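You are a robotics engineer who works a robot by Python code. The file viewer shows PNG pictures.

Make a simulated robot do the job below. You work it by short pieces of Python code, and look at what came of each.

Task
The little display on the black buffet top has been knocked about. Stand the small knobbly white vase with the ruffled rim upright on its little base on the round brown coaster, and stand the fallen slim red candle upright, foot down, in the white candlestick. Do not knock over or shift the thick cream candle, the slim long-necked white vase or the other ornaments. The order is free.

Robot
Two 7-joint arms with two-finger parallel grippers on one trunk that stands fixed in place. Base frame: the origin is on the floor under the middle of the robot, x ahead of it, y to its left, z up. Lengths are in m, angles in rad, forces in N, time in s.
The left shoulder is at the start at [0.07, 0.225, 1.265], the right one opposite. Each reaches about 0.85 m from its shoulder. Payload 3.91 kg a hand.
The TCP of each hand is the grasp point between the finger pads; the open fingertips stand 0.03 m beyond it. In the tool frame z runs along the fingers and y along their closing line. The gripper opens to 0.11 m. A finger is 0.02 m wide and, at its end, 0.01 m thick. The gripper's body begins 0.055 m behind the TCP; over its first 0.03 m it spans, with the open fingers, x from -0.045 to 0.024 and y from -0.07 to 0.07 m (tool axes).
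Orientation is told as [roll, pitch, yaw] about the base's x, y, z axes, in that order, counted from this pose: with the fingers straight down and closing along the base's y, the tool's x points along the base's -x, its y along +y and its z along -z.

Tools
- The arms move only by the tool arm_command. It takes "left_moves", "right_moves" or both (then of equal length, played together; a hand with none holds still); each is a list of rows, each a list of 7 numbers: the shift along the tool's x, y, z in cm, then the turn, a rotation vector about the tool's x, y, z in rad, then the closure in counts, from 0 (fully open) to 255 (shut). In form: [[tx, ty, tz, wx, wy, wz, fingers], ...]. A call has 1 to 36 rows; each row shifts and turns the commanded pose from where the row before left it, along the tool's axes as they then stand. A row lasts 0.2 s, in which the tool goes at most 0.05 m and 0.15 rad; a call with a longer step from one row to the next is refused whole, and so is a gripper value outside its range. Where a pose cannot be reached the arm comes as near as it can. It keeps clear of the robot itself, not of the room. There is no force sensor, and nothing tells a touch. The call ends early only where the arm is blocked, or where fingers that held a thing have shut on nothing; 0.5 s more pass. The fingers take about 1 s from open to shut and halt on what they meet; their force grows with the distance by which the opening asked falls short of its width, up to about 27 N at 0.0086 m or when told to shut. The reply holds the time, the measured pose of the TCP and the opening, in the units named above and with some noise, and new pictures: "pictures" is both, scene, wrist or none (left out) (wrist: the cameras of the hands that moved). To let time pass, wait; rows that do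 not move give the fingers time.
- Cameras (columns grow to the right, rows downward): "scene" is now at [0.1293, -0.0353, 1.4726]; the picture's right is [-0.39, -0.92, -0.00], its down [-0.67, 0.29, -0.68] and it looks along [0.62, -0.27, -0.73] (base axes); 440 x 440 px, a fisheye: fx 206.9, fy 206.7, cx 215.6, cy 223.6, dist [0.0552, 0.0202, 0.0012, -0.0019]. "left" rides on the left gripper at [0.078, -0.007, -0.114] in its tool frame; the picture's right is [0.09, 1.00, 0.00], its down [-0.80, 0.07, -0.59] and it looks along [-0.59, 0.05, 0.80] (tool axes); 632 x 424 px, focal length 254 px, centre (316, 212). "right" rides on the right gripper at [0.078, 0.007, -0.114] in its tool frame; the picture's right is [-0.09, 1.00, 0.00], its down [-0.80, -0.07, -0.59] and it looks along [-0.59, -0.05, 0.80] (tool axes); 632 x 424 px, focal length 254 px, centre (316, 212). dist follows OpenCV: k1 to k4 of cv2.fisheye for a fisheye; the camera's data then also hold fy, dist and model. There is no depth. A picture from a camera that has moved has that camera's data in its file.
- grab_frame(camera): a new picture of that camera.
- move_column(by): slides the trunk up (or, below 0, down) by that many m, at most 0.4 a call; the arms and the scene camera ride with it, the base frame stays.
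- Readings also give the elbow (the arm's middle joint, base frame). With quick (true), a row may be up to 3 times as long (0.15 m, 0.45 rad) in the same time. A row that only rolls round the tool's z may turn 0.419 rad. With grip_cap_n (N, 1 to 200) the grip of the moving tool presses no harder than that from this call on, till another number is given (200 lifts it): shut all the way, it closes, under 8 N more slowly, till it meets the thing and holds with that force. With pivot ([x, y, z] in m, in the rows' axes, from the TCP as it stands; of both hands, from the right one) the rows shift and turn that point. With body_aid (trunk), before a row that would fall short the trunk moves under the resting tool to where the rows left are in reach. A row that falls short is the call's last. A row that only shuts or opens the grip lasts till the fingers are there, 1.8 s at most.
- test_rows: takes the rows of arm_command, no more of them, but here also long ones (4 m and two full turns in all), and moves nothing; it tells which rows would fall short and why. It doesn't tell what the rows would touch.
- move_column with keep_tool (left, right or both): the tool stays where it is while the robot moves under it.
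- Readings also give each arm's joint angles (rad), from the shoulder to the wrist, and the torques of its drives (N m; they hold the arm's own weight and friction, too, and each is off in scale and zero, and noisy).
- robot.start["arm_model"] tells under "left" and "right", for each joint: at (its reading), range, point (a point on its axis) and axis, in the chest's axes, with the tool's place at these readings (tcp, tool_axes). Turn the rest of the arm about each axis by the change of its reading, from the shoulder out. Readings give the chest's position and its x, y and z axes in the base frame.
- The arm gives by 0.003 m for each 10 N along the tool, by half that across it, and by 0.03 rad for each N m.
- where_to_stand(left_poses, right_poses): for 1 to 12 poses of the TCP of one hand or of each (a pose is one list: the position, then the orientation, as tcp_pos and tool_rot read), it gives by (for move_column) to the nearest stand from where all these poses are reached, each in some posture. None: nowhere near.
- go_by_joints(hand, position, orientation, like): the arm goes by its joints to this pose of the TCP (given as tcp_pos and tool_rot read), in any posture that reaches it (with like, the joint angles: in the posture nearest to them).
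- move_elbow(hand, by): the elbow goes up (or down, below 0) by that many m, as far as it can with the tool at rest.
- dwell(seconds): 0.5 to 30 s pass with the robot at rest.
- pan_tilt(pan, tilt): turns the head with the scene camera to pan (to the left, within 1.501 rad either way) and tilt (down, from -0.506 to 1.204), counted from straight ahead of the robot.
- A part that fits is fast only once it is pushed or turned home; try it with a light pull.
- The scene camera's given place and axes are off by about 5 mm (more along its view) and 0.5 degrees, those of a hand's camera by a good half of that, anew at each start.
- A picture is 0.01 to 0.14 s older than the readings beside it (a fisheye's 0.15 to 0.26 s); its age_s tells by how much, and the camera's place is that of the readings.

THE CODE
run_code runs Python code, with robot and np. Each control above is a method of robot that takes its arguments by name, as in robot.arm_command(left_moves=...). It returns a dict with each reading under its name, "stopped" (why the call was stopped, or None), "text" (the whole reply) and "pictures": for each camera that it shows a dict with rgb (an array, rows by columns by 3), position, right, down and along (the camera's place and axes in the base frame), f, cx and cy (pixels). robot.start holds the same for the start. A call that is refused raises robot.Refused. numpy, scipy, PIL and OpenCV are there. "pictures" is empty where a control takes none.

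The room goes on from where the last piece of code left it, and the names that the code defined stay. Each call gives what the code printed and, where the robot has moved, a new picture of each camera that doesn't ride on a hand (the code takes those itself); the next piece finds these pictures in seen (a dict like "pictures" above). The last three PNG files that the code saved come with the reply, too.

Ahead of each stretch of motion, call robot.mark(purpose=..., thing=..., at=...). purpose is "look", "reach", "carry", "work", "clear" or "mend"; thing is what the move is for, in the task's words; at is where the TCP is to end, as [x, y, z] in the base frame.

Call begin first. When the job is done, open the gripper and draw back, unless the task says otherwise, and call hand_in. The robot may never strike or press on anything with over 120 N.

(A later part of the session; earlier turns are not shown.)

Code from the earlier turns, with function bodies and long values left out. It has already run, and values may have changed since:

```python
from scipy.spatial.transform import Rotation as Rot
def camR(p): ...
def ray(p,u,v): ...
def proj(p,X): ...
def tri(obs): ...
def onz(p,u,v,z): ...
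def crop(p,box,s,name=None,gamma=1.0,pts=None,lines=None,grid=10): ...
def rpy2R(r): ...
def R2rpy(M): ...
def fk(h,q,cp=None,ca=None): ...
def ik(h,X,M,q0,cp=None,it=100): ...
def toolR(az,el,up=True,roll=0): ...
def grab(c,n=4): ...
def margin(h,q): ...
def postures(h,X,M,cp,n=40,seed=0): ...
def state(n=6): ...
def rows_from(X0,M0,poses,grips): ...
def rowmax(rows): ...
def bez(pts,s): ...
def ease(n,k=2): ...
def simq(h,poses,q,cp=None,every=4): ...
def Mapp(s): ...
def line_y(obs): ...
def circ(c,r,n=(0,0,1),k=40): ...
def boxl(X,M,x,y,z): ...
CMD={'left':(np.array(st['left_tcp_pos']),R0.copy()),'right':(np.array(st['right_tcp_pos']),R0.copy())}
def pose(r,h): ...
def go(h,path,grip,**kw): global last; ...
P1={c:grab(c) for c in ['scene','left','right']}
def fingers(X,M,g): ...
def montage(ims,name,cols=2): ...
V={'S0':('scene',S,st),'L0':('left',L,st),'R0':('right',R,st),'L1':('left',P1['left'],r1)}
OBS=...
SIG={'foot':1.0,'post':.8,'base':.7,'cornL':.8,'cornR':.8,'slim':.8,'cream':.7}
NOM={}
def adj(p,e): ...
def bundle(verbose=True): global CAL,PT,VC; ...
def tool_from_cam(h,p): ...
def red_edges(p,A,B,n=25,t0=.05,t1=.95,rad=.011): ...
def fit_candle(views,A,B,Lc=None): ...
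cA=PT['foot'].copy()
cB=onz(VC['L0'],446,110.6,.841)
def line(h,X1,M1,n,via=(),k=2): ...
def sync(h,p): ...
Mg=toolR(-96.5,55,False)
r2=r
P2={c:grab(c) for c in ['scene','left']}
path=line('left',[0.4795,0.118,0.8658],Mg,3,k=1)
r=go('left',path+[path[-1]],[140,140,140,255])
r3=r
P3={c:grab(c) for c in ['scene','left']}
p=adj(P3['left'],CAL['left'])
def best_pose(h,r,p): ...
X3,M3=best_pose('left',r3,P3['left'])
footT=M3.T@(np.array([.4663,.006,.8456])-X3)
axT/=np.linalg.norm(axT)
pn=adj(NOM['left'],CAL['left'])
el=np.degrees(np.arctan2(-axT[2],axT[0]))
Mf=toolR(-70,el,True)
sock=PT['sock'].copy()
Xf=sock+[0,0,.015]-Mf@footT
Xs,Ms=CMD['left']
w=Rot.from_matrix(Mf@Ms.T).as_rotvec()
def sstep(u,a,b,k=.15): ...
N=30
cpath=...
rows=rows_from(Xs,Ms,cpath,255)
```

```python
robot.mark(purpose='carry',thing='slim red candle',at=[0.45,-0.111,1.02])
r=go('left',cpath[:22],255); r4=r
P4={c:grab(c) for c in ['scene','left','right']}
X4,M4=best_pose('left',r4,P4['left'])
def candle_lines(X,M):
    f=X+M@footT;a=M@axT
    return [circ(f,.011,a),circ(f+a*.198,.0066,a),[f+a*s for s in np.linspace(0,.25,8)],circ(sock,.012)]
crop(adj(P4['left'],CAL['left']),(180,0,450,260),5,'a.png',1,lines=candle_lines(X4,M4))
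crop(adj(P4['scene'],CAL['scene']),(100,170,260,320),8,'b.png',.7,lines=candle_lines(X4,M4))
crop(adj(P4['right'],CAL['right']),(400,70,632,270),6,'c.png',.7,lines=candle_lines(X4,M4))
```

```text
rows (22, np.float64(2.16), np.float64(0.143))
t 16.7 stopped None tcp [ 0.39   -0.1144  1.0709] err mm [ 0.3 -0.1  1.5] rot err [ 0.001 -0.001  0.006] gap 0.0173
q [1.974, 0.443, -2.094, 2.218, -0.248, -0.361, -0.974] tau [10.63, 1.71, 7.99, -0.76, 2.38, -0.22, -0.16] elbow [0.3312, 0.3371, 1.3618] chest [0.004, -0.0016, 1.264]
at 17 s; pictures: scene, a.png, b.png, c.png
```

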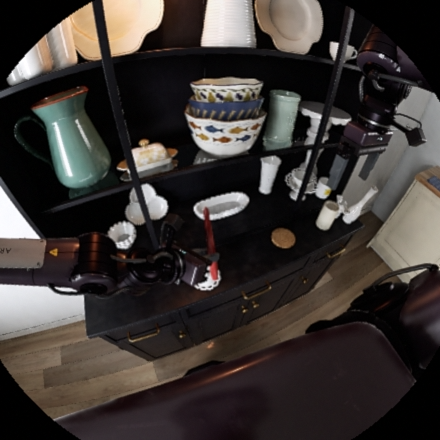

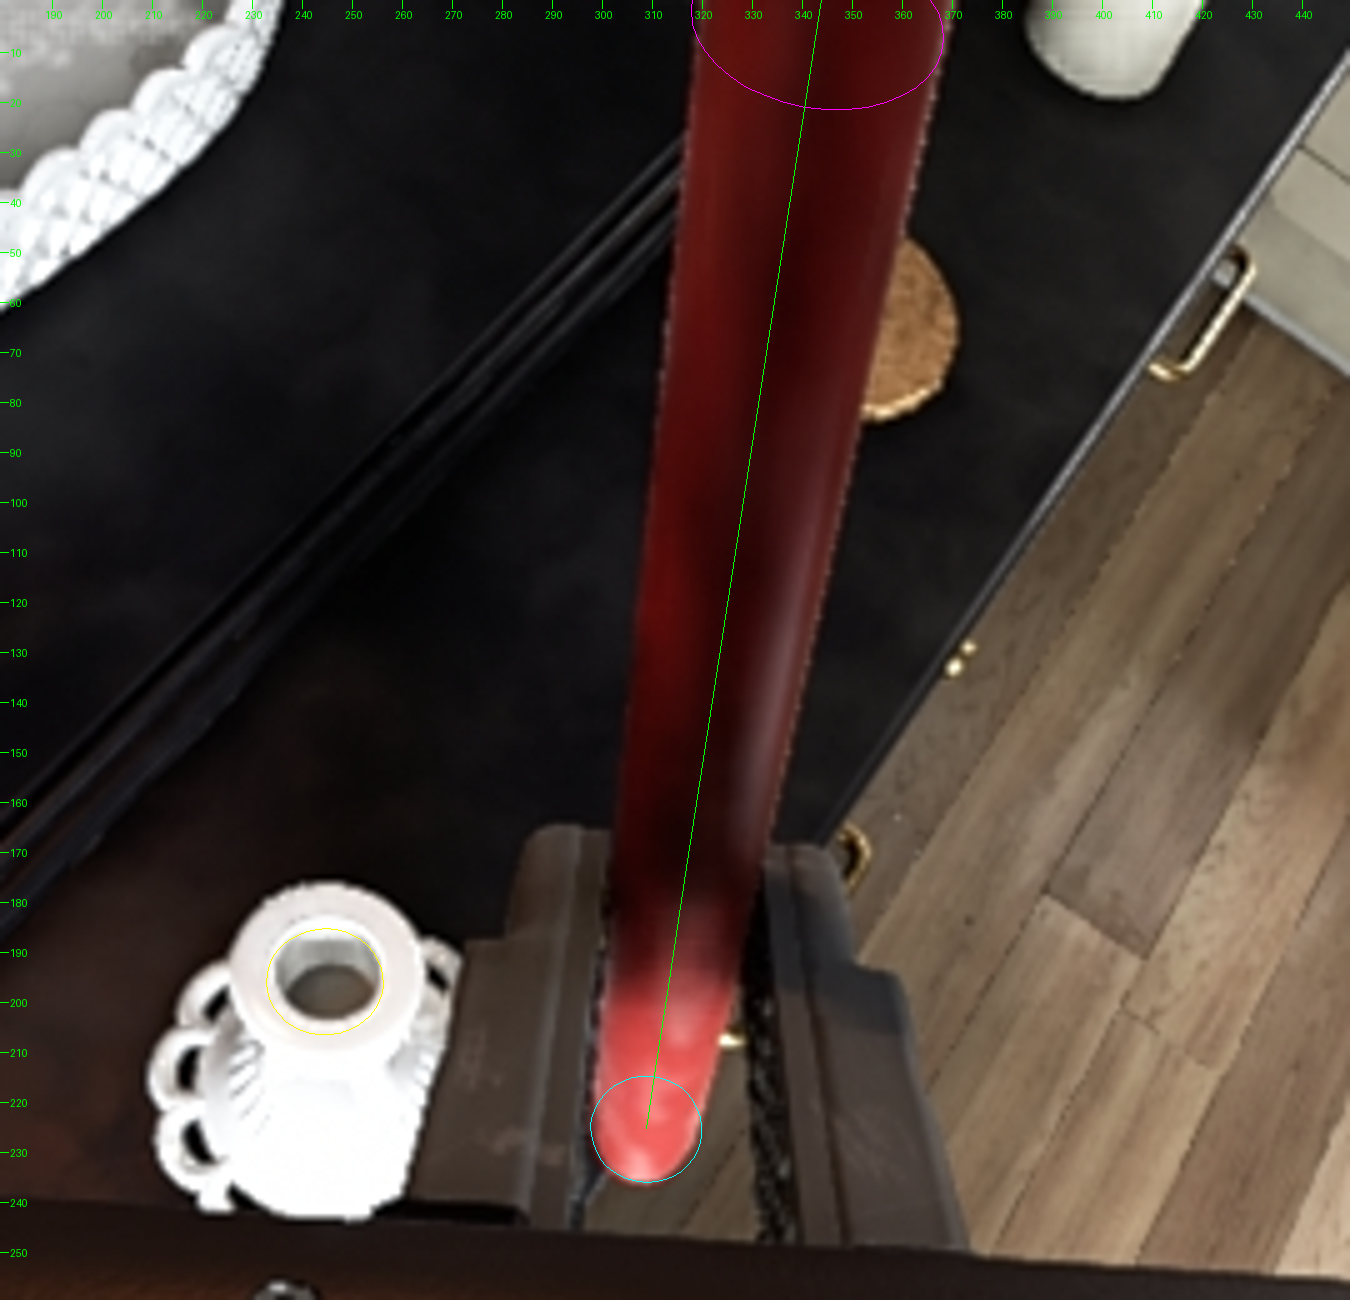

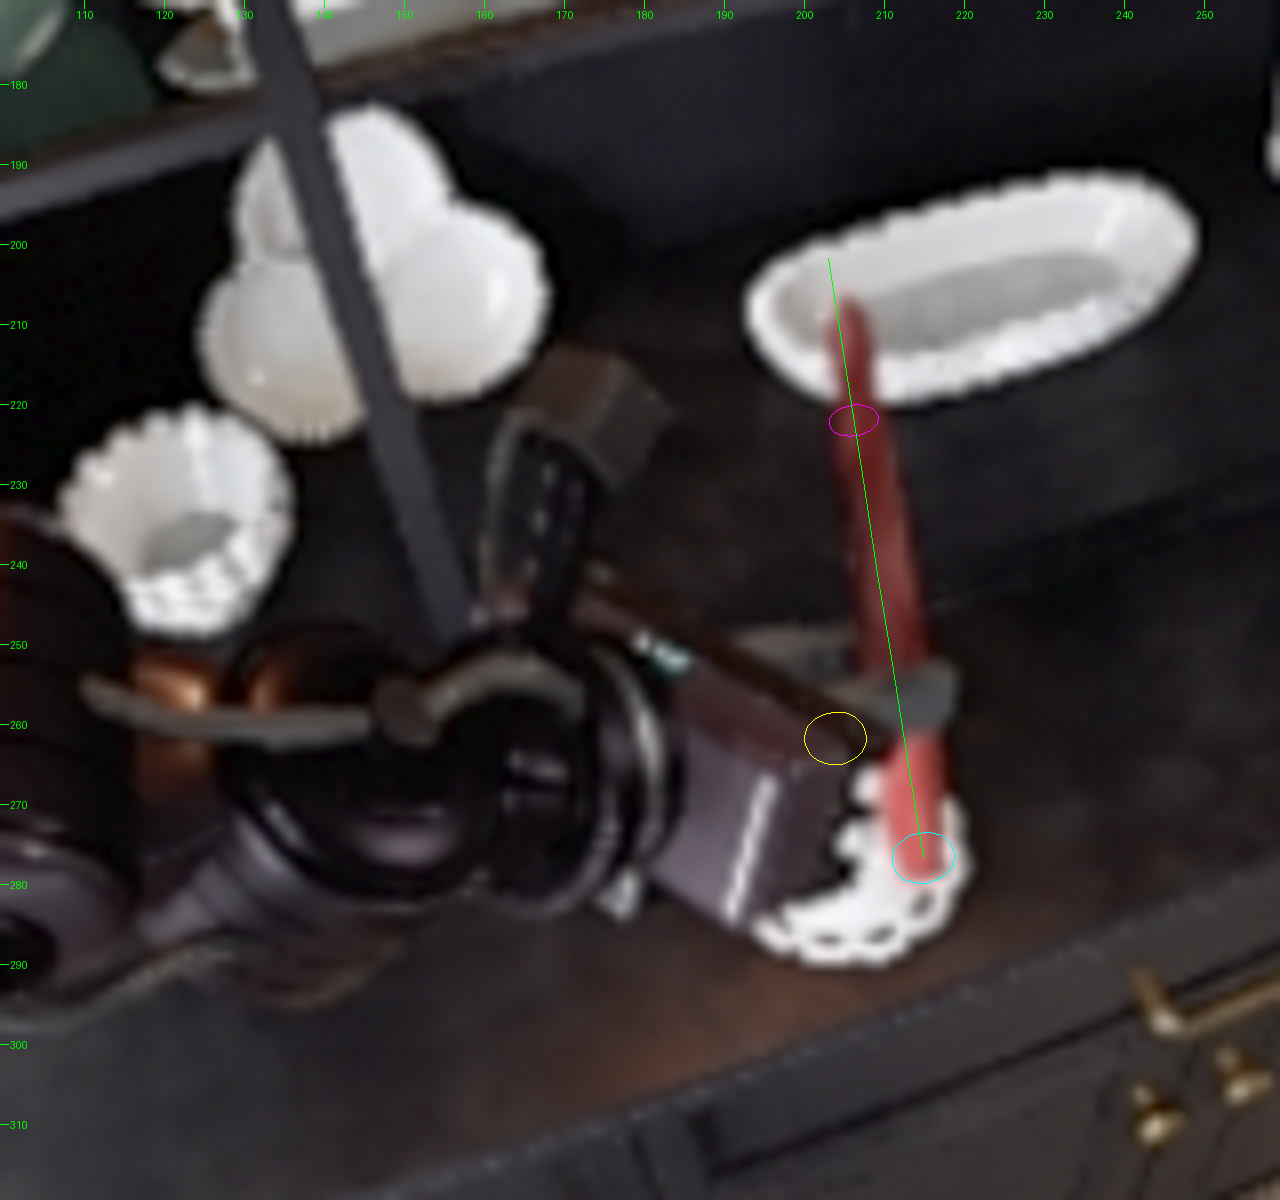

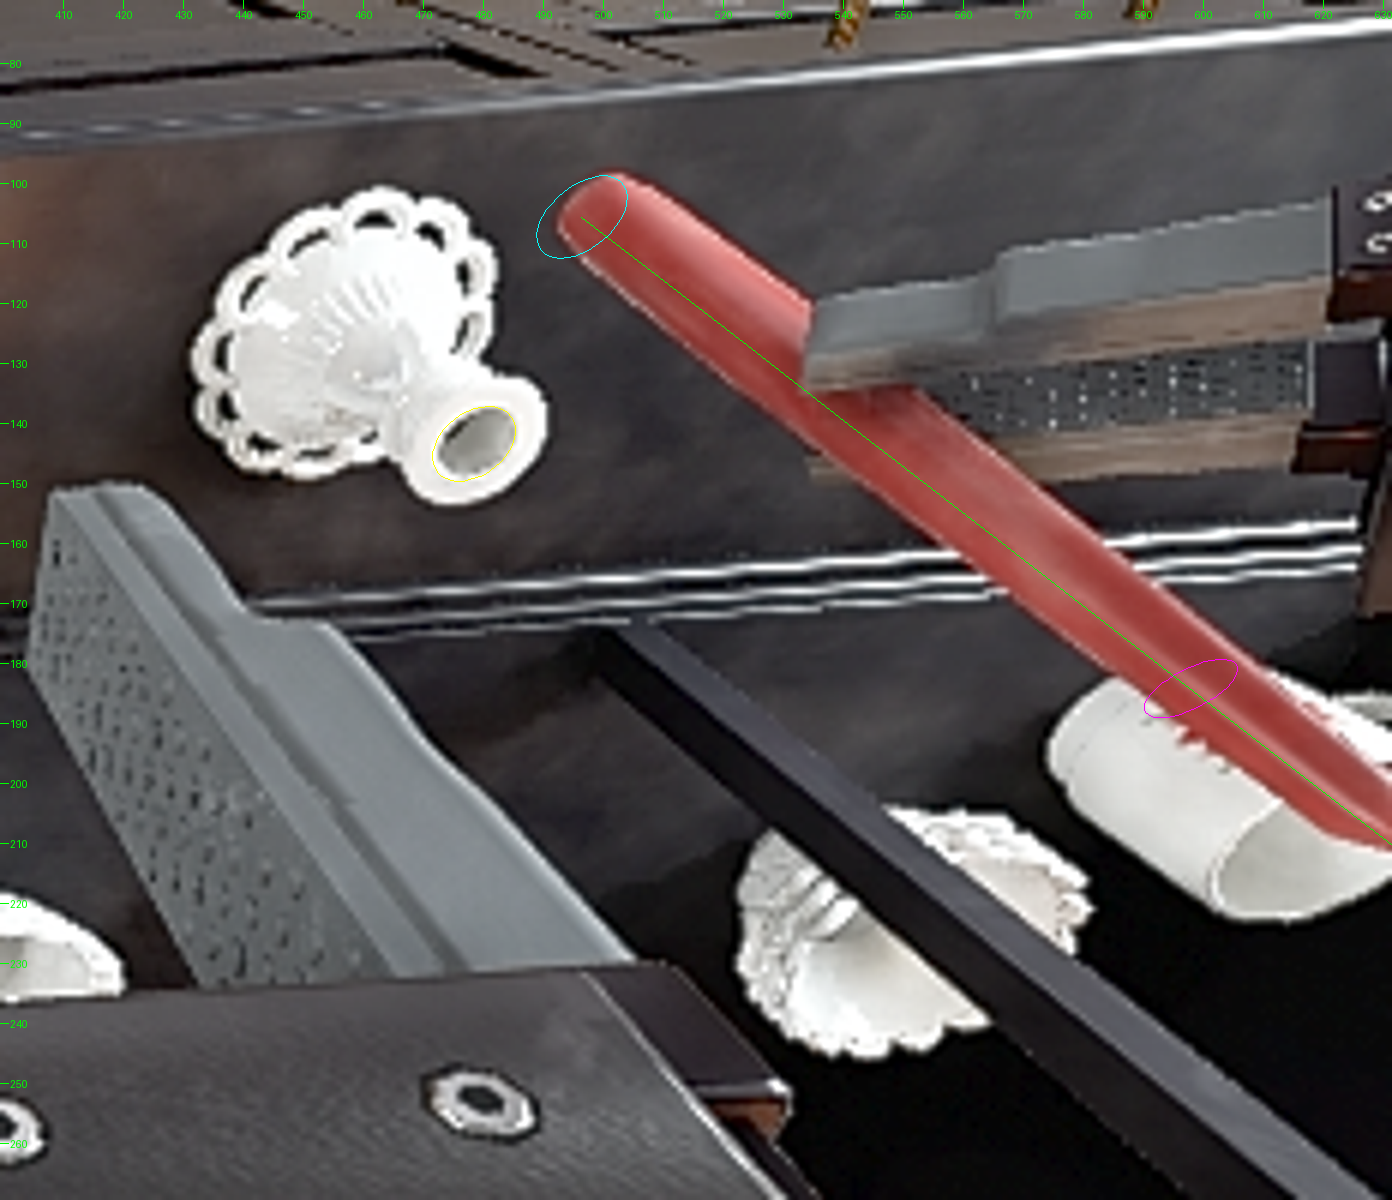

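```python
montage([crop(P4['left'],(215,168,275,228),11,None,2.5),crop(P4['left'],(280,190,340,250),11,None,1)],'a.png')
V['L4']=('left',P4['left'],r4); OBS['sock']['L4']=(245,195.2)
V['R4']=('right',P4['right'],r4); OBS['sock']['R4']=(478.7,143.2)
V['S4']=('scene',P4['scene'],r4)
OBS['foot4']={'L4':(308.3,225.8),'R4':(498.8,104.5),'S4':(214.4,276.5)};SIG['foot4']=.7
bundle(True)
print(M4.T@(PT['foot4']-X4),footT)
print(onz(adj(P4['left'],CAL['left']),245,195.2,PT['sock'][2]),tool_from_cam('left',P4['left'])[0],pose(r4,'left')[0])
```

```text
cost 15.097861696345074 finger [0.0098 0.0297]
scene [-0.0014 -0.001  -0.005   0.0026 -0.0003  0.0016]
left [ 0.0008 -0.0015 -0.0018  0.0032 -0.001   0.0042]
right [ 0.0013  0.0009  0.0061 -0.005  -0.0018 -0.0016]
sock [ 0.4581 -0.1343  0.934 ] sd [0.6 0.9 1.2] {'S0': [-0.1, -0.1], 'L0': [0.1, 0.1], 'R0': [0.0, -0.1], 'L1': [-0.3, -0.0], 'L4': [-0.1, -0.0], 'R4': [0.0, -0.1]}
base [ 0.458  -0.1341  0.8369] sd [0.7 1.  1.4] {'S0': [0.2, -0.1], 'L0': [0.2, 0.4], 'R0': [-0.8, 0.2], 'L1': [-0.0, -0.1], 'L2': [-0.2, 0.2]}
coaster [ 0.4923 -0.4864  0.8413] sd [1.5 1.7 2.3] {'S0': [0.1, -0.0], 'L0': [-0.2, -0.4], 'R0': [0.3, -0.0], 'L1': [1.1, -0.1]}
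foot [0.4682 0.0056 0.8456] sd [0.9 1.6 1.4] {'S0': [-0.9, 0.3], 'L0': [0.5, -0.2], 'R0': [-0.5, -0.5], 'L1': [-0.1, 0.5], 'L2': [0.3, -0.1]}
wick [0.4925 0.2443 0.858 ] sd [3.1 4.7 8.5] {'S0': [-0.0, -0.0], 'L0': [-0.0, -0.0]}
post [ 0.5705 -0.0005  0.8593] sd [0.9 1.5 1.4] {'L0': [-0.4, 1.2], 'R0': [0.3, 0.3], 'L1': [-0.2, -0.2], 'L2': [-0.3, -0.1]}
cornL [0.3857 0.3039 0.8383] sd [ 2.5  7.2 11.5] {'S0': [0.2, 0.0], 'L0': [0.1, 0.1]}
cornR [ 0.3797 -0.9239  0.8387] sd [ 5.4 18.4 18.7] {'S0': [-0.2, -0.1], 'R0': [-0.0, -0.1]}
cream [ 0.4792 -0.711   0.9486] sd [ 5.9  7.8 10.4] {'S0': [0.2, 0.2], 'R0': [0.0, 0.1]}
slim [ 0.4151 -0.8723  1.0526] sd [ 8.7 23.8 16.9] {'S0': [-0.1, -0.0], 'R0': [-0.0, -0.0]}
foot4 [ 0.3841 -0.1376  0.9603] sd [0.8 1.1 1.9] {'L4': [0.2, 0.3], 'R4': [-0.1, 0.6], 'S4': [-0.0, 0.2]}
[-0.0791 -0.0002  0.0798] [-0.0794  0.0001  0.0821]
[ 0.4581 -0.1344  0.934 ] [ 0.3907 -0.1152  1.0695] [ 0.39   -0.1144  1.0709]
at 17 s; pictures: a.png
```

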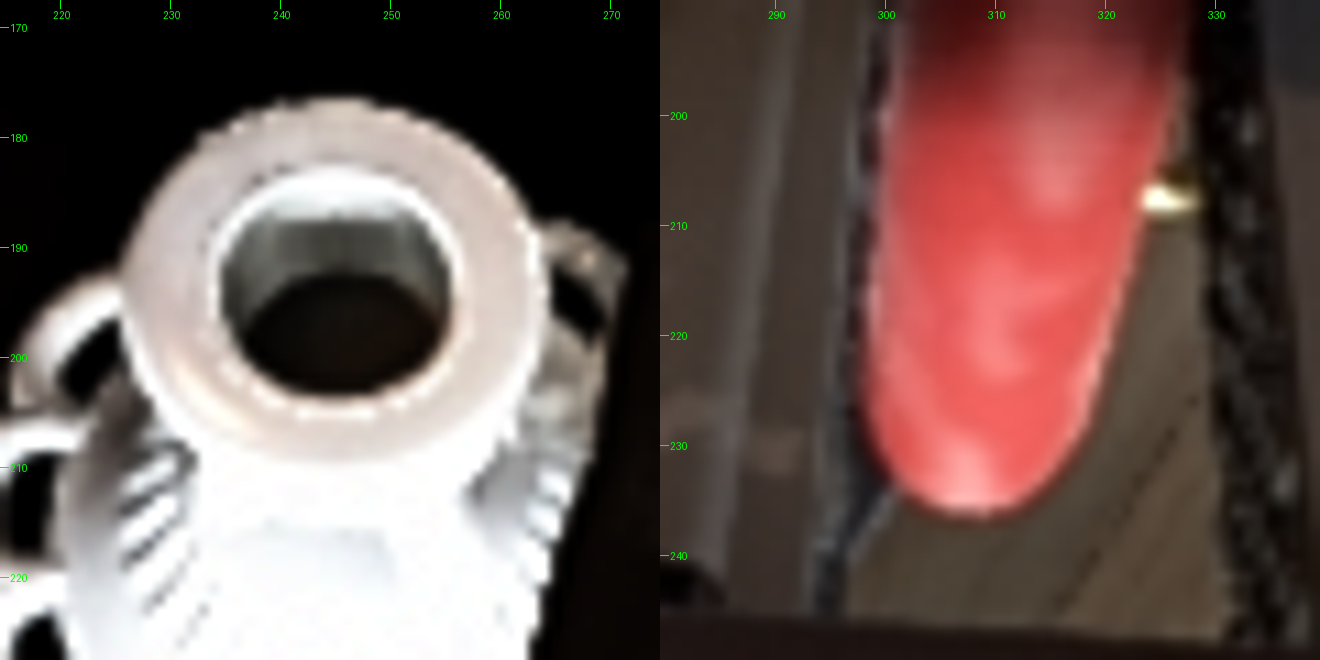

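```python
OBS['sock']['L4']=(245,193.9); OBS['foot4']['L4']=(308.3,226.2)
bundle(False)
Xv,Mv=tool_from_cam('left',P4['left'])
# foot along its ray in the hand camera, at the fitted range
pn=adj(NOM['left'],CAL['left']); o,d=ray(pn,308.3,226.2)
footT=o+d*np.linalg.norm(PT['foot4']-VC['L4']['position']); print('footT',footT)
sock=PT['sock'].copy()
o,d=ray(pn,245,193.9); dw=M4@d; ow=X4+M4@o; s4=ow+dw*(sock[2]-ow[2])/dw[2]; print(sock,s4)
sock=(sock+s4)/2
print('tracking offset',X4-CMD['left'][0])
Xf=sock+[0,0,.007]-Mf@footT-[.0003,-.0004,.0008]
r=go('left',line('left',Xf,Mf,8,via=[[.41,-.125,1.07],Xf+[0,0,.012]]),255); r5=r
P5={c:grab(c,6) for c in ['scene','left','right']}
X5,M5=best_pose('left',r5,P5['left']); print('foot',X5+M5@footT,'sock',sock,'axis',M5@axT)
def candle_lines(X,M):
    f=X+M@footT;a=M@axT
    return [circ(f,.0103,a),[sock+[0,0,s] for s in np.linspace(0,.25,8)],circ(sock,.0115)]
montage([crop(adj(P5['left'],CAL['left']),(280,195,340,255),11,None,1),crop(adj(P5['left'],CAL['left']),(280,195,340,255),11,None,1,lines=candle_lines(X5,M5)+[circ(sock,.02)])],'a.png')
montage([crop(adj(P5['scene'],CAL['scene']),(183,230,225,295),15,None,1,lines=l) for l in(None,candle_lines(X5,M5))],'b.png')
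montage([crop(adj(P5['right'],CAL['right']),(455,120,525,190),10,None,1,lines=l) for l in(None,candle_lines(X5,M5))],'c.png')
```

```text
cost 15.312303693496371 finger [0.0098 0.0294]
scene [-0.0014 -0.0008 -0.0051  0.0033 -0.0002  0.0012]
left [ 0.0008 -0.0014 -0.002   0.0023 -0.0009  0.0034]
right [ 0.0013  0.0009  0.0058 -0.0058 -0.0021 -0.0019]
sock [ 0.4583 -0.1347  0.9346] sd [0.6 0.9 1.2] 
base [ 0.4582 -0.1345  0.8373] sd [0.7 1.  1.4] 
coaster [ 0.4927 -0.4866  0.842 ] sd [1.5 1.7 2.3] 
foot [0.4683 0.0052 0.8457] sd [0.9 1.6 1.4] 
wick [0.4926 0.2439 0.8582] sd [3.1 4.7 8.5] 
post [ 0.5708 -0.0008  0.8595] sd [0.9 1.5 1.4] 
cornL [0.3858 0.3033 0.8384] sd [ 2.5  7.2 11.5] 
cornR [ 0.38   -0.9235  0.8401] sd [ 5.4 18.4 18.7] 
cream [ 0.4793 -0.7109  0.9496] sd [ 5.9  7.8 10.4] 
slim [ 0.415  -0.8715  1.054 ] sd [ 8.7 23.7 16.8] 
foot4 [ 0.3839 -0.1372  0.9597] sd [0.8 1.1 1.8] 
footT [-0.0794 -0.0001  0.0792]
[ 0.4583 -0.1347  0.9346] [ 0.4584 -0.1348  0.9346]
tracking offset [ 0.0007 -0.0005  0.0008]
rows (8, np.float64(1.36), np.float64(0.037))
t 18.7 stopped None tcp [ 0.4498 -0.1132  1.0523] err mm [-0.8  1.   1.5] rot err [ 0.    -0.005  0.005] gap 0.0173
q [1.918, 0.436, -2.192, 2.019, -0.072, -0.19, -1.335] tau [11.19, 1.74, 8.57, -1.27, 2.72, -0.11, -0.21] elbow [0.3346, 0.3361, 1.348] chest [0.004, -0.0024, 1.2639]
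foot [ 0.4581 -0.1345  0.9422] sock [ 0.4584 -0.1348  0.9346] axis [-0.0049  0.0004  1.    ]
at 19 s; pictures: scene, a.png, b.png, c.png
```

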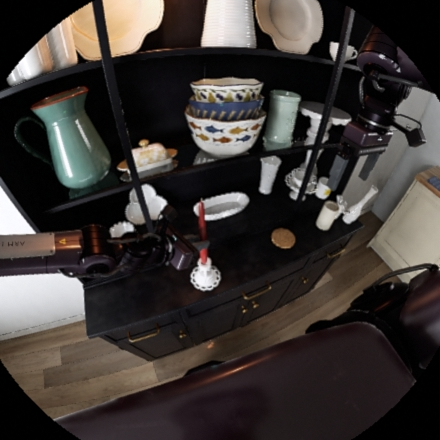

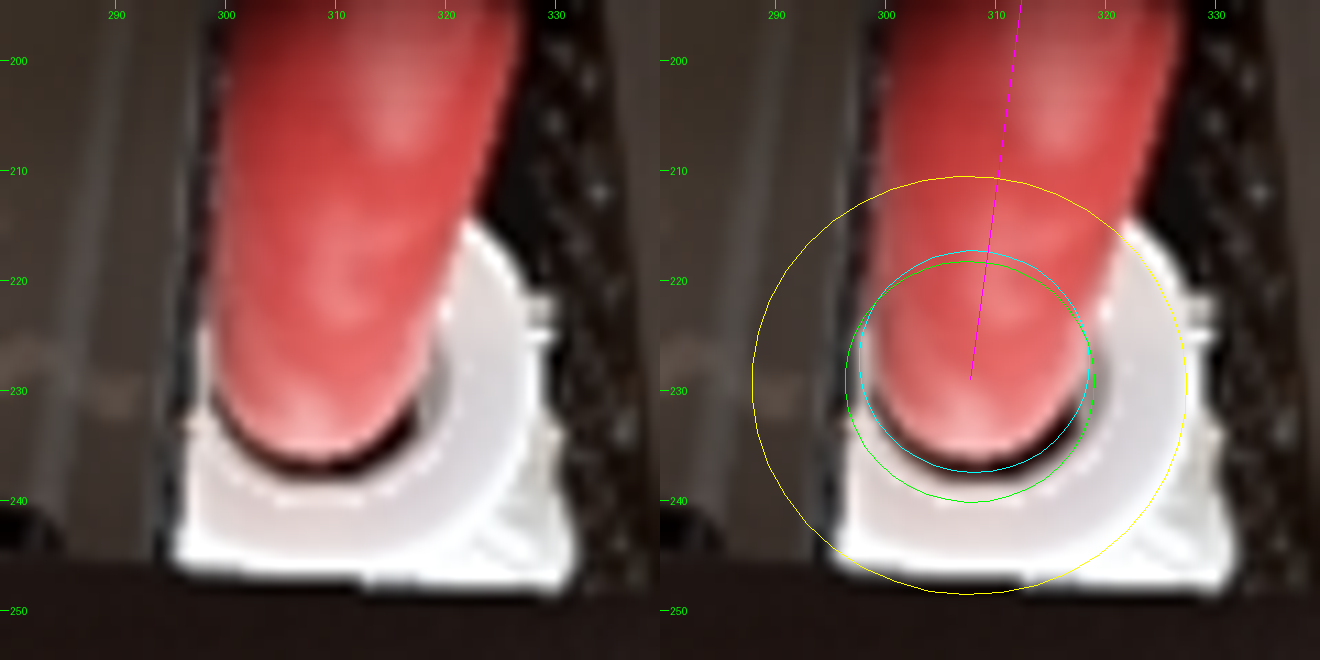

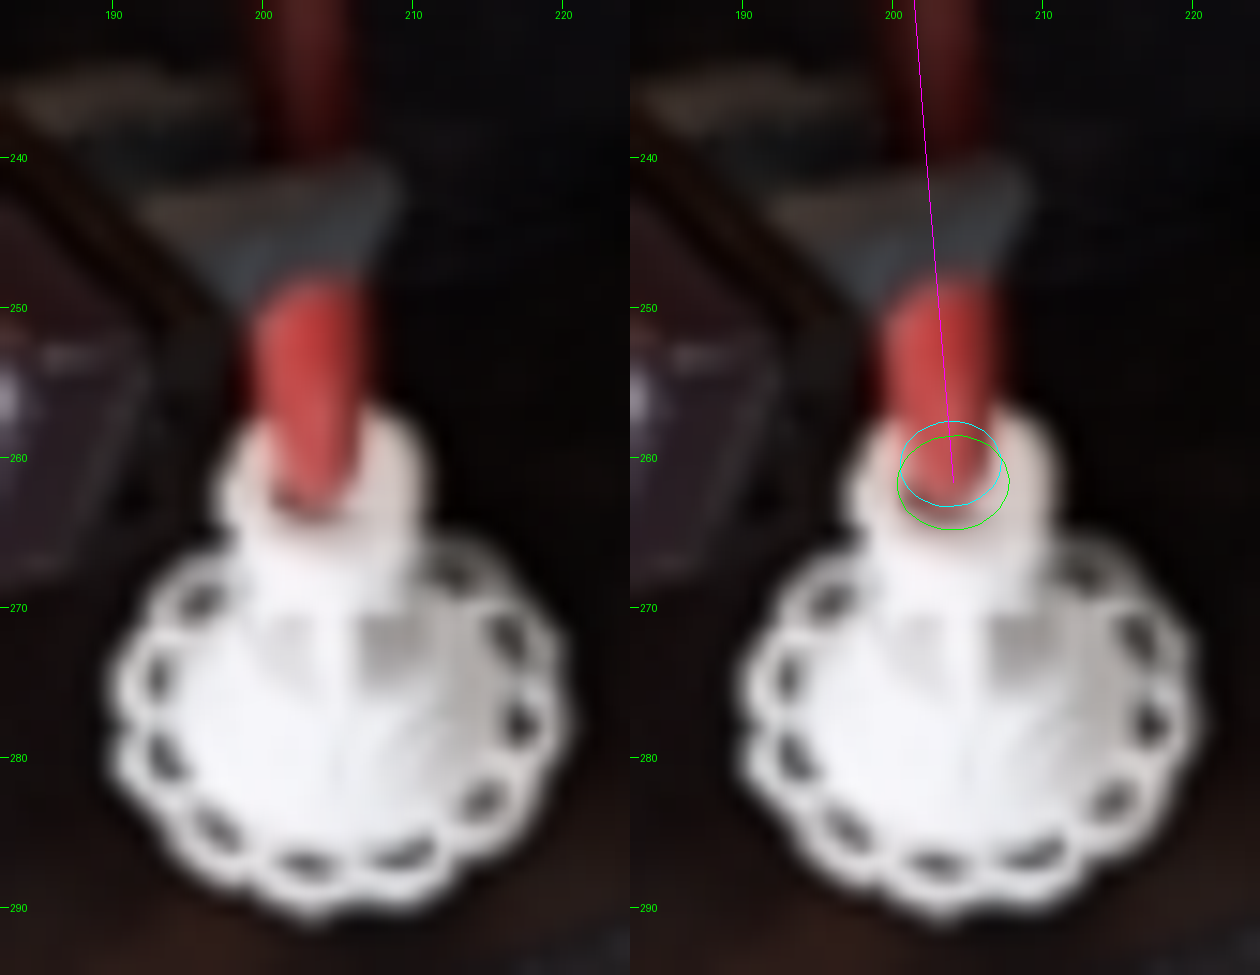

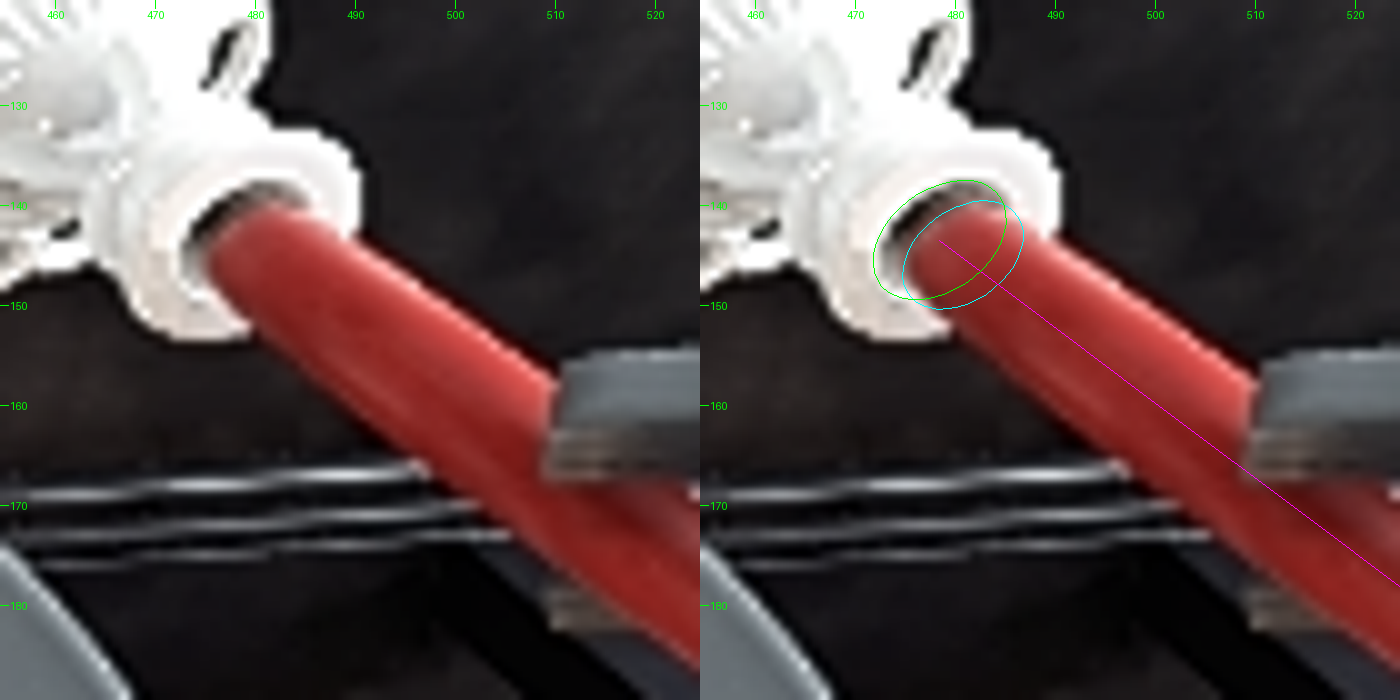

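```python
Xc=CMD['left'][0]+Mf[:,1]*.0011
path=[(Xc+[0,0,-d],Mf) for d in [.002,.005,.008,.012,.017,.022,.026,.028]]
r=go('left',path,255); r6=r
P6={c:grab(c,6) for c in ['scene','left','right']}
X6,M6=best_pose('left',r6,P6['left']); print('foot',X6+M6@footT,'sock',sock,'axis',M6@axT)
montage([crop(p['left'],(270,150,370,260),6,None,1) for p in(P5,P6)],'a.png')
montage([crop(p['scene'],(178,190,230,295),10,None,.8) for p in(P5,P6)],'b.png')
montage([crop(p['right'],(425,95,560,195),5,None,1) for p in(P5,P6)],'c.png')
```

```text
rows (8, np.float64(0.5), np.float64(0.0))
t 20.6 stopped None tcp [ 0.4509 -0.1138  1.0233] err mm [1.3 0.7 0.5] rot err [-0.001 -0.004  0.003] gap 0.0173
q [1.847, 0.415, -2.22, 1.986, -0.024, -0.215, -1.395] tau [11.25, 0.62, 7.95, -0.16, 2.23, -0.15, -0.23] elbow [0.3425, 0.3312, 1.33] chest [0.004, -0.0023, 1.264]
foot [ 0.4584 -0.1344  0.9134] sock [ 0.4584 -0.1348  0.9346] axis [-0.0033  0.0007  1.    ]
at 21 s; pictures: scene, a.png, b.png, c.png
```

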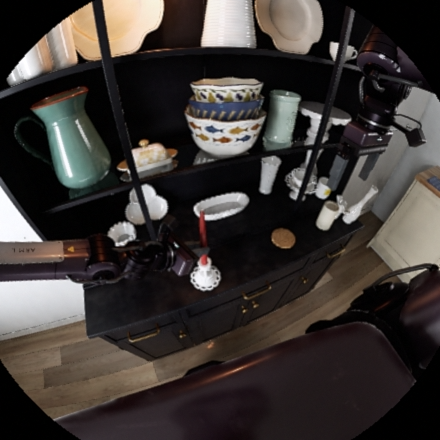

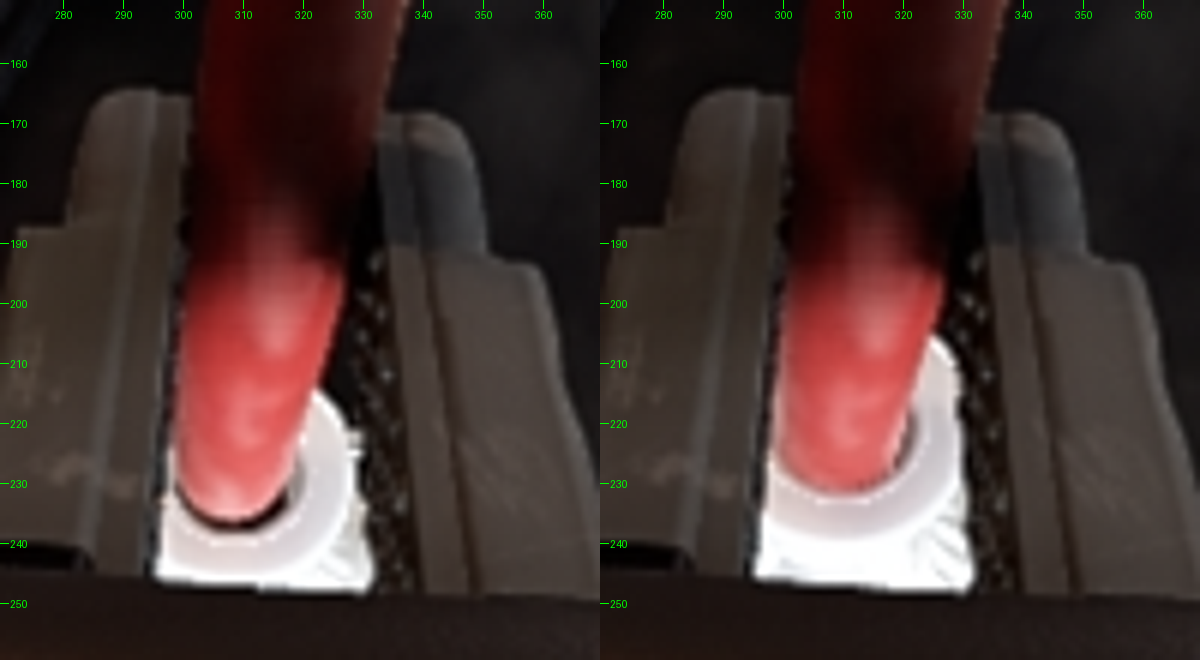

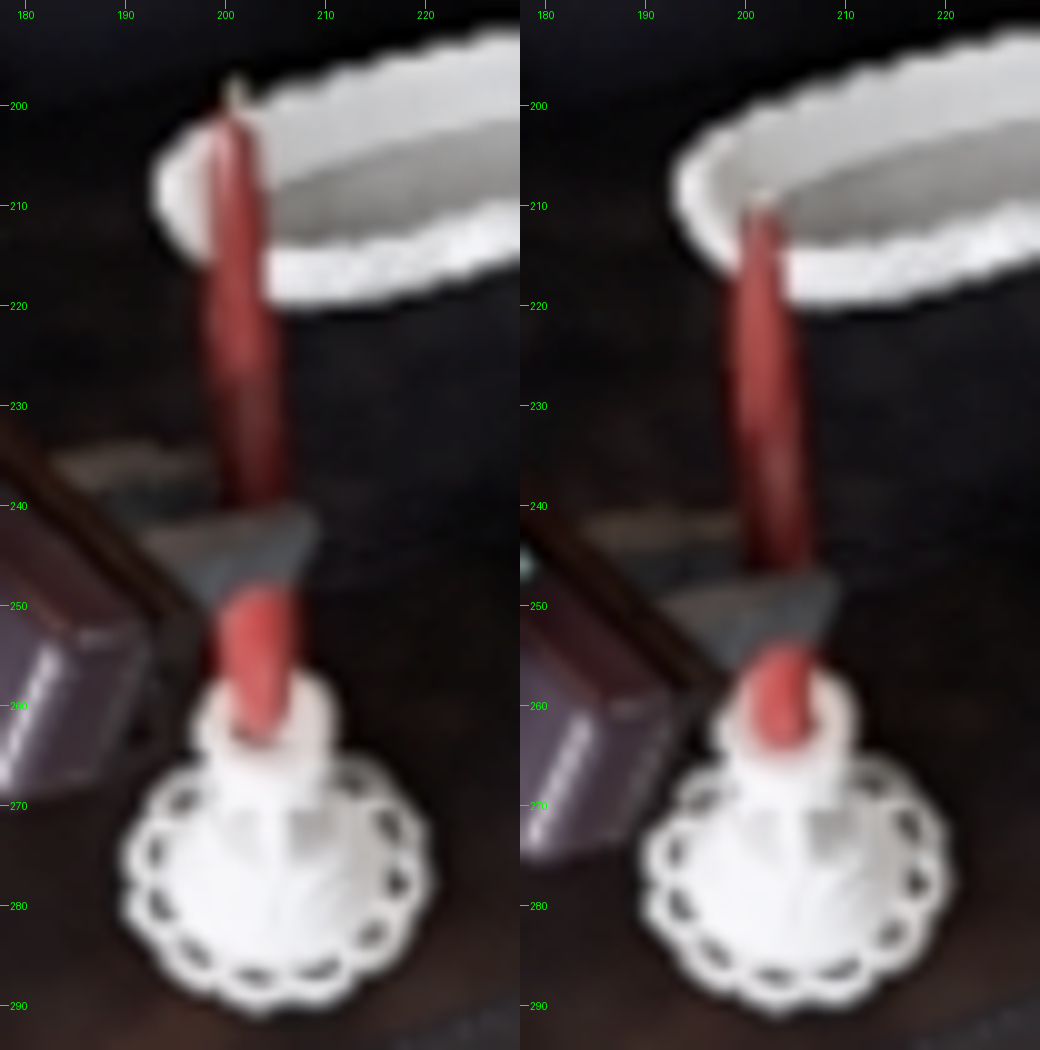

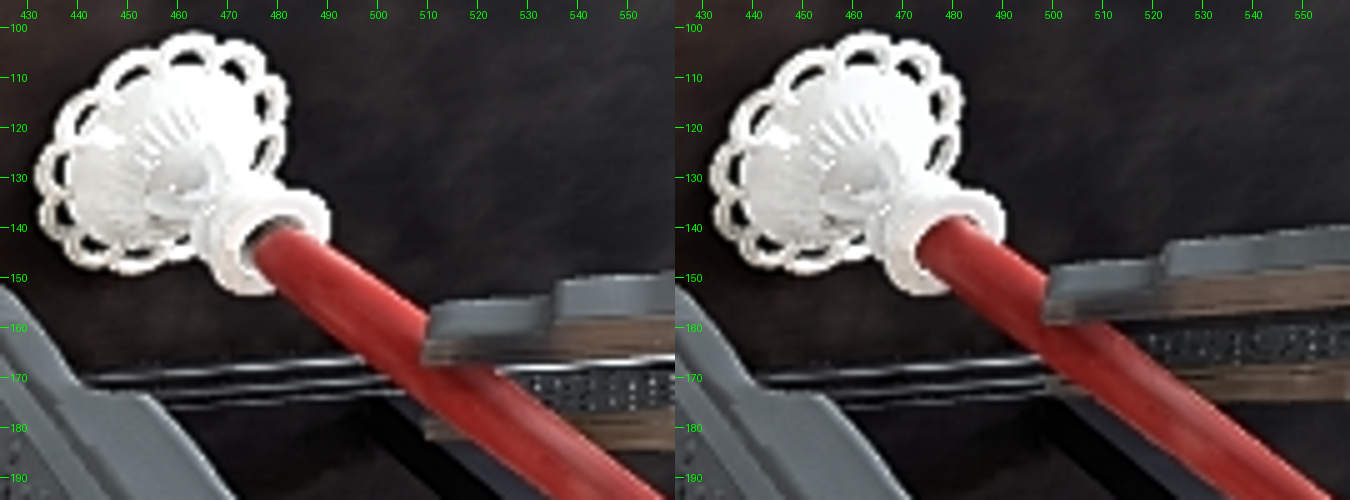

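```python
Xc=CMD['left'][0]
r=go('left',[(Xc+[0,0,-d],Mf) for d in [.0025,.0045]],255); r7=r
P7={c:grab(c,6) for c in ['left','right']}
X7,M7=best_pose('left',r7,P7['left']); print('foot',X7+M7@footT,'axis',M7@axT)
def force(h,ra,rb):
    t,T,pts,ax=fk(h,rb[h+'_joint angles'],rb['chest position'],rb['chest axes']); J=np.cross(ax,t-pts)
    dt=np.array(rb[h+'_joint torques'])-ra[h+'_joint torques']; print('Jz',J[:,2],'dtau',dt)
    return -np.linalg.lstsq(J,dt,rcond=None)[0]
print(force('left',r5,r6),force('left',r6,r7))
montage([crop(p['left'],(270,150,370,260),6,None,1) for p in(P6,P7)],'a.png')
montage([crop(p['right'],(425,95,560,195),5,None,1) for p in(P6,P7)],'c.png')
```

```text
rows (2, np.float64(0.25), np.float64(0.0))
t 21.2 stopped None tcp [ 0.4497 -0.1146  1.0229] err mm [ 0.1 -0.1  4.6] rot err [-0.006 -0.01   0.003] gap 0.0173
q [1.805, 0.44, -2.178, 1.983, -0.052, -0.222, -1.431] tau [9.09, -0.34, 5.54, 0.43, 0.21, 0.11, -0.16] elbow [0.3406, 0.3385, 1.3185] chest [0.0028, -0.0011, 1.2646]
foot [ 0.4585 -0.1354  0.9132] axis [-0.0112  0.0051  0.9999]
Jz [ 0.3767  0.0918  0.4499 -0.049   0.2136 -0.0285 -0.0001] dtau [ 0.06 -1.12 -0.62  1.11 -0.49 -0.04 -0.02]
Jz [ 0.3785  0.0782  0.4594 -0.0336  0.2155 -0.024  -0.0001] dtau [-2.16 -0.96 -2.41  0.59 -2.02  0.26  0.07]
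[ 1.8494 -0.1882  0.4929] [0.6809 0.3222 5.8703]
at 21 s; pictures: scene, a.png, c.png
```

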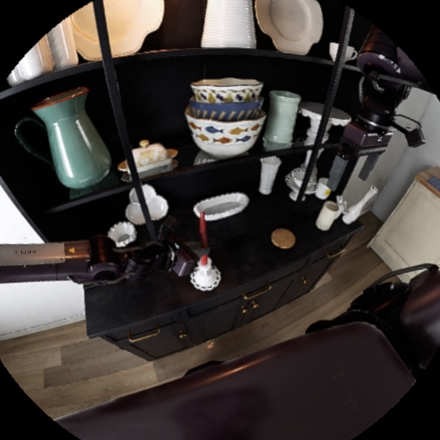

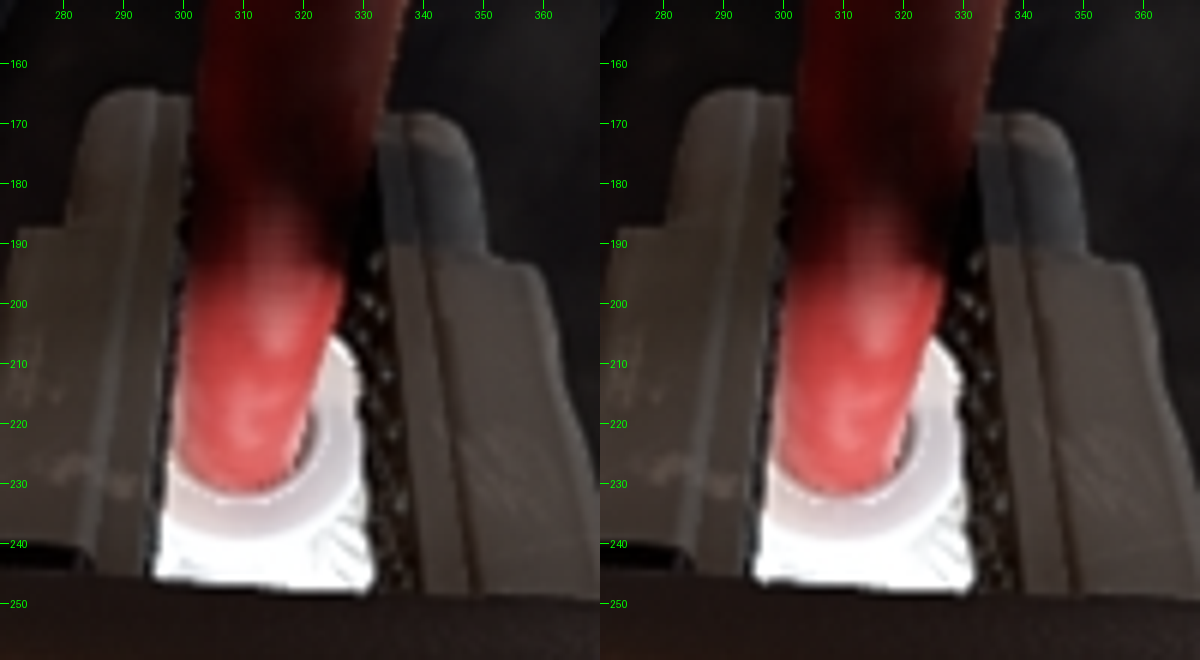

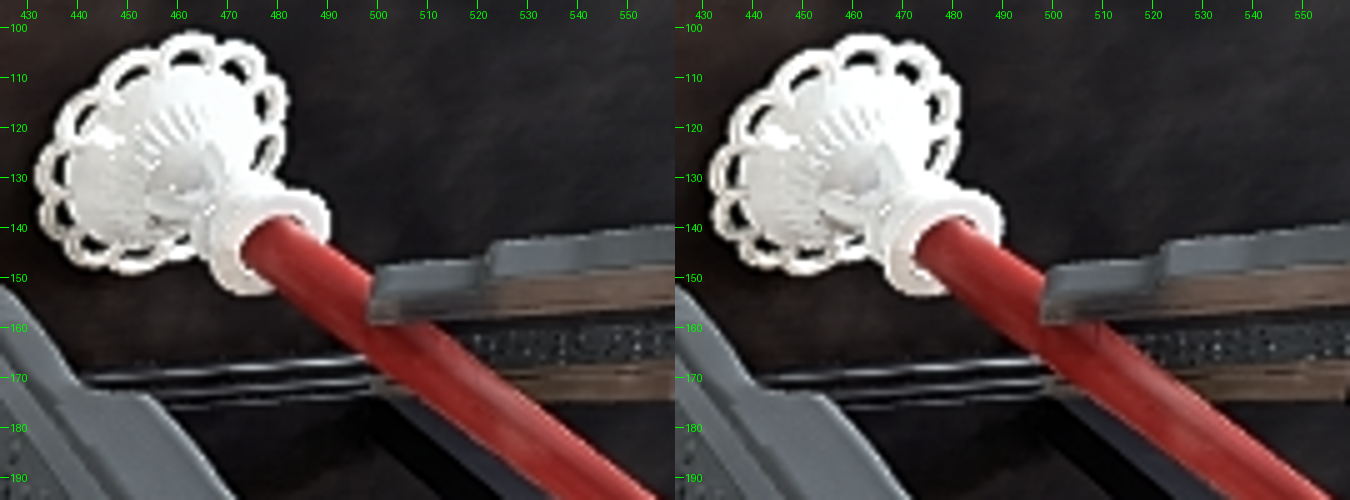

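```python
robot.mark(purpose='clear',thing='slim red candle',at=[0.37,0.10,1.27])
Xc=CMD['left'][0]
r=go('left',[(Xc+[0,0,.003],Mf),(Xc+[0,0,.003],Mf)],[255,130]); r8=r
P8={c:grab(c,4) for c in ['scene','left','right']}
vert=[[sock+[0,0,s] for s in np.linspace(0,.22,8)]]
crop(adj(P8['left'],CAL['left']),(180,0,450,260),3,'a.png',1,lines=vert)
crop(adj(P8['scene'],CAL['scene']),(140,180,260,300),7,'b.png',.7,lines=vert)
crop(adj(P8['right'],CAL['right']),(400,70,632,270),4,'c.png',.7,lines=vert)
```

```text
rows (2, np.float64(0.3), np.float64(0.0))
t 22.3 stopped None tcp [ 0.4509 -0.1143  1.022 ] err mm [1.3 0.2 0.7] rot err [-0.002  0.    -0.001] gap 0.0531
q [1.805, 0.44, -2.176, 1.983, -0.059, -0.216, -1.424] tau [11.96, 1.22, 8.25, -0.17, 2.49, -0.07, -0.17] elbow [0.3406, 0.3385, 1.3185] chest [0.003, -0.0011, 1.2644]
at 22 s; pictures: scene, a.png, b.png, c.png
```

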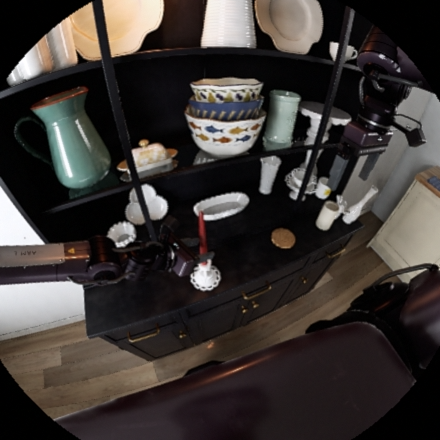

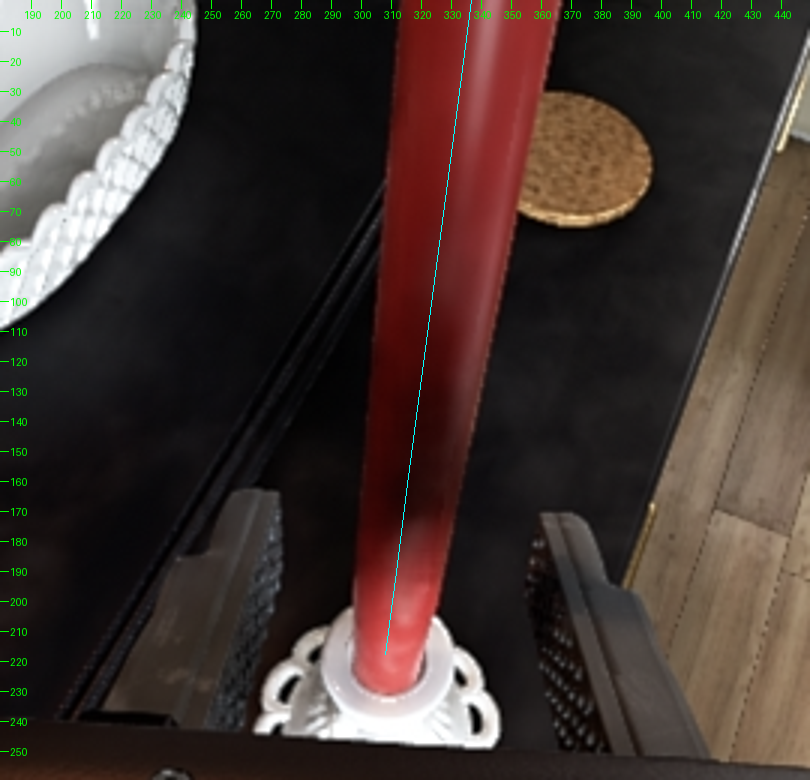

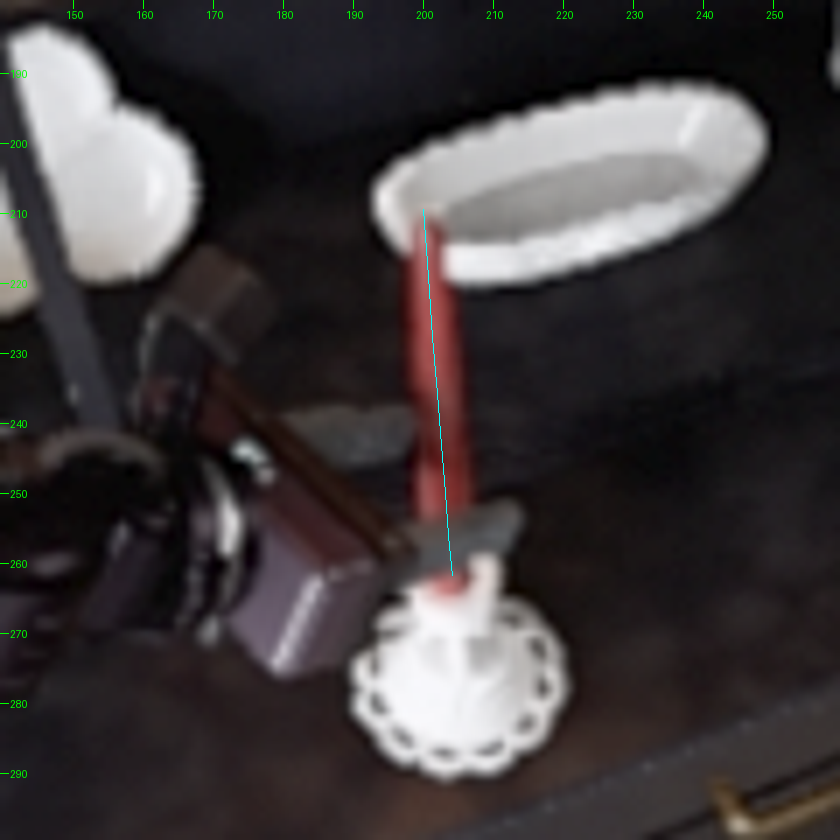

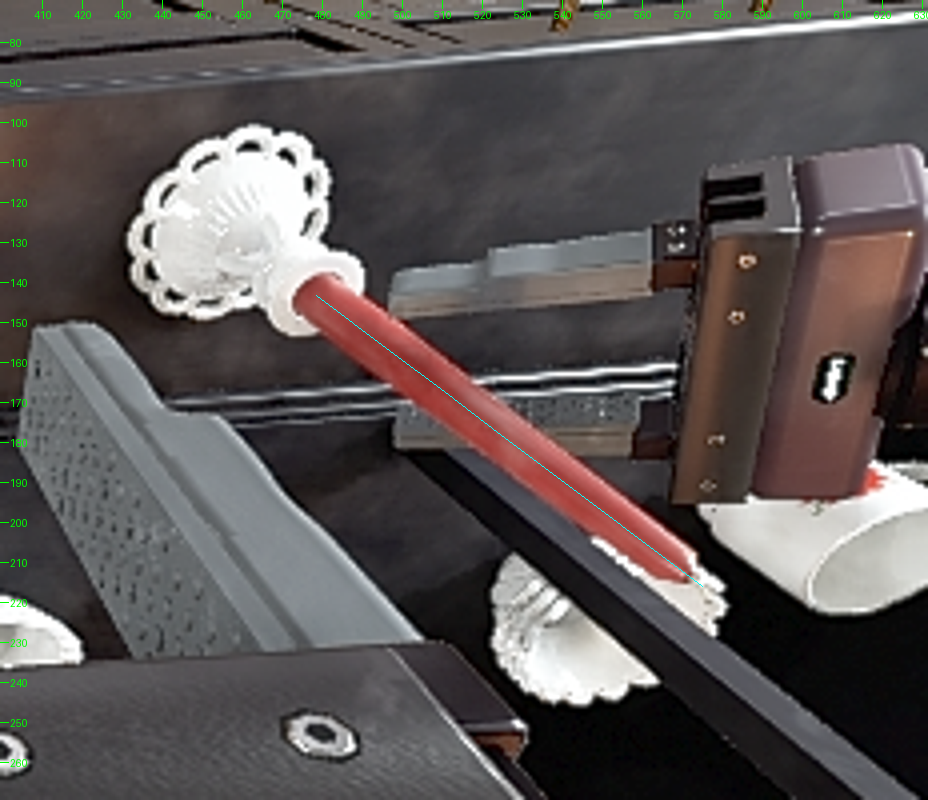

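```python
path=line('left',[0.37,0.10,1.24],Mf,10,via=[CMD['left'][0]-Mf[:,2]*.15])
print(robot.test_rows(left_moves=rows_from(*CMD['left'],path,0))['text'])
r=go('left',path,np.linspace(120,0,10)); r9=r
P9={c:grab(c,4) for c in ['scene','left','right']}
crop(P9['left'],(0,0,632,300),2,'a.png',.7,grid=20)
```

```text
every row is in reach
rows (10, np.float64(4.14), np.float64(0.0))
t 25.3 stopped None tcp [0.3688 0.1013 1.2399] err mm [-1.2  1.3 -0.1] rot err [ 0.    -0.005  0.006] gap 0.1101
q [2.463, 1.473, -1.941, 2.478, -0.737, 0.471, -1.326] tau [4.76, -7.03, 6.31, -3.22, 2.4, -0.21, -0.13] elbow [0.105, 0.5203, 1.2997] chest [0.0022, -0.0002, 1.2638]
at 25 s; pictures: scene, a.png
```

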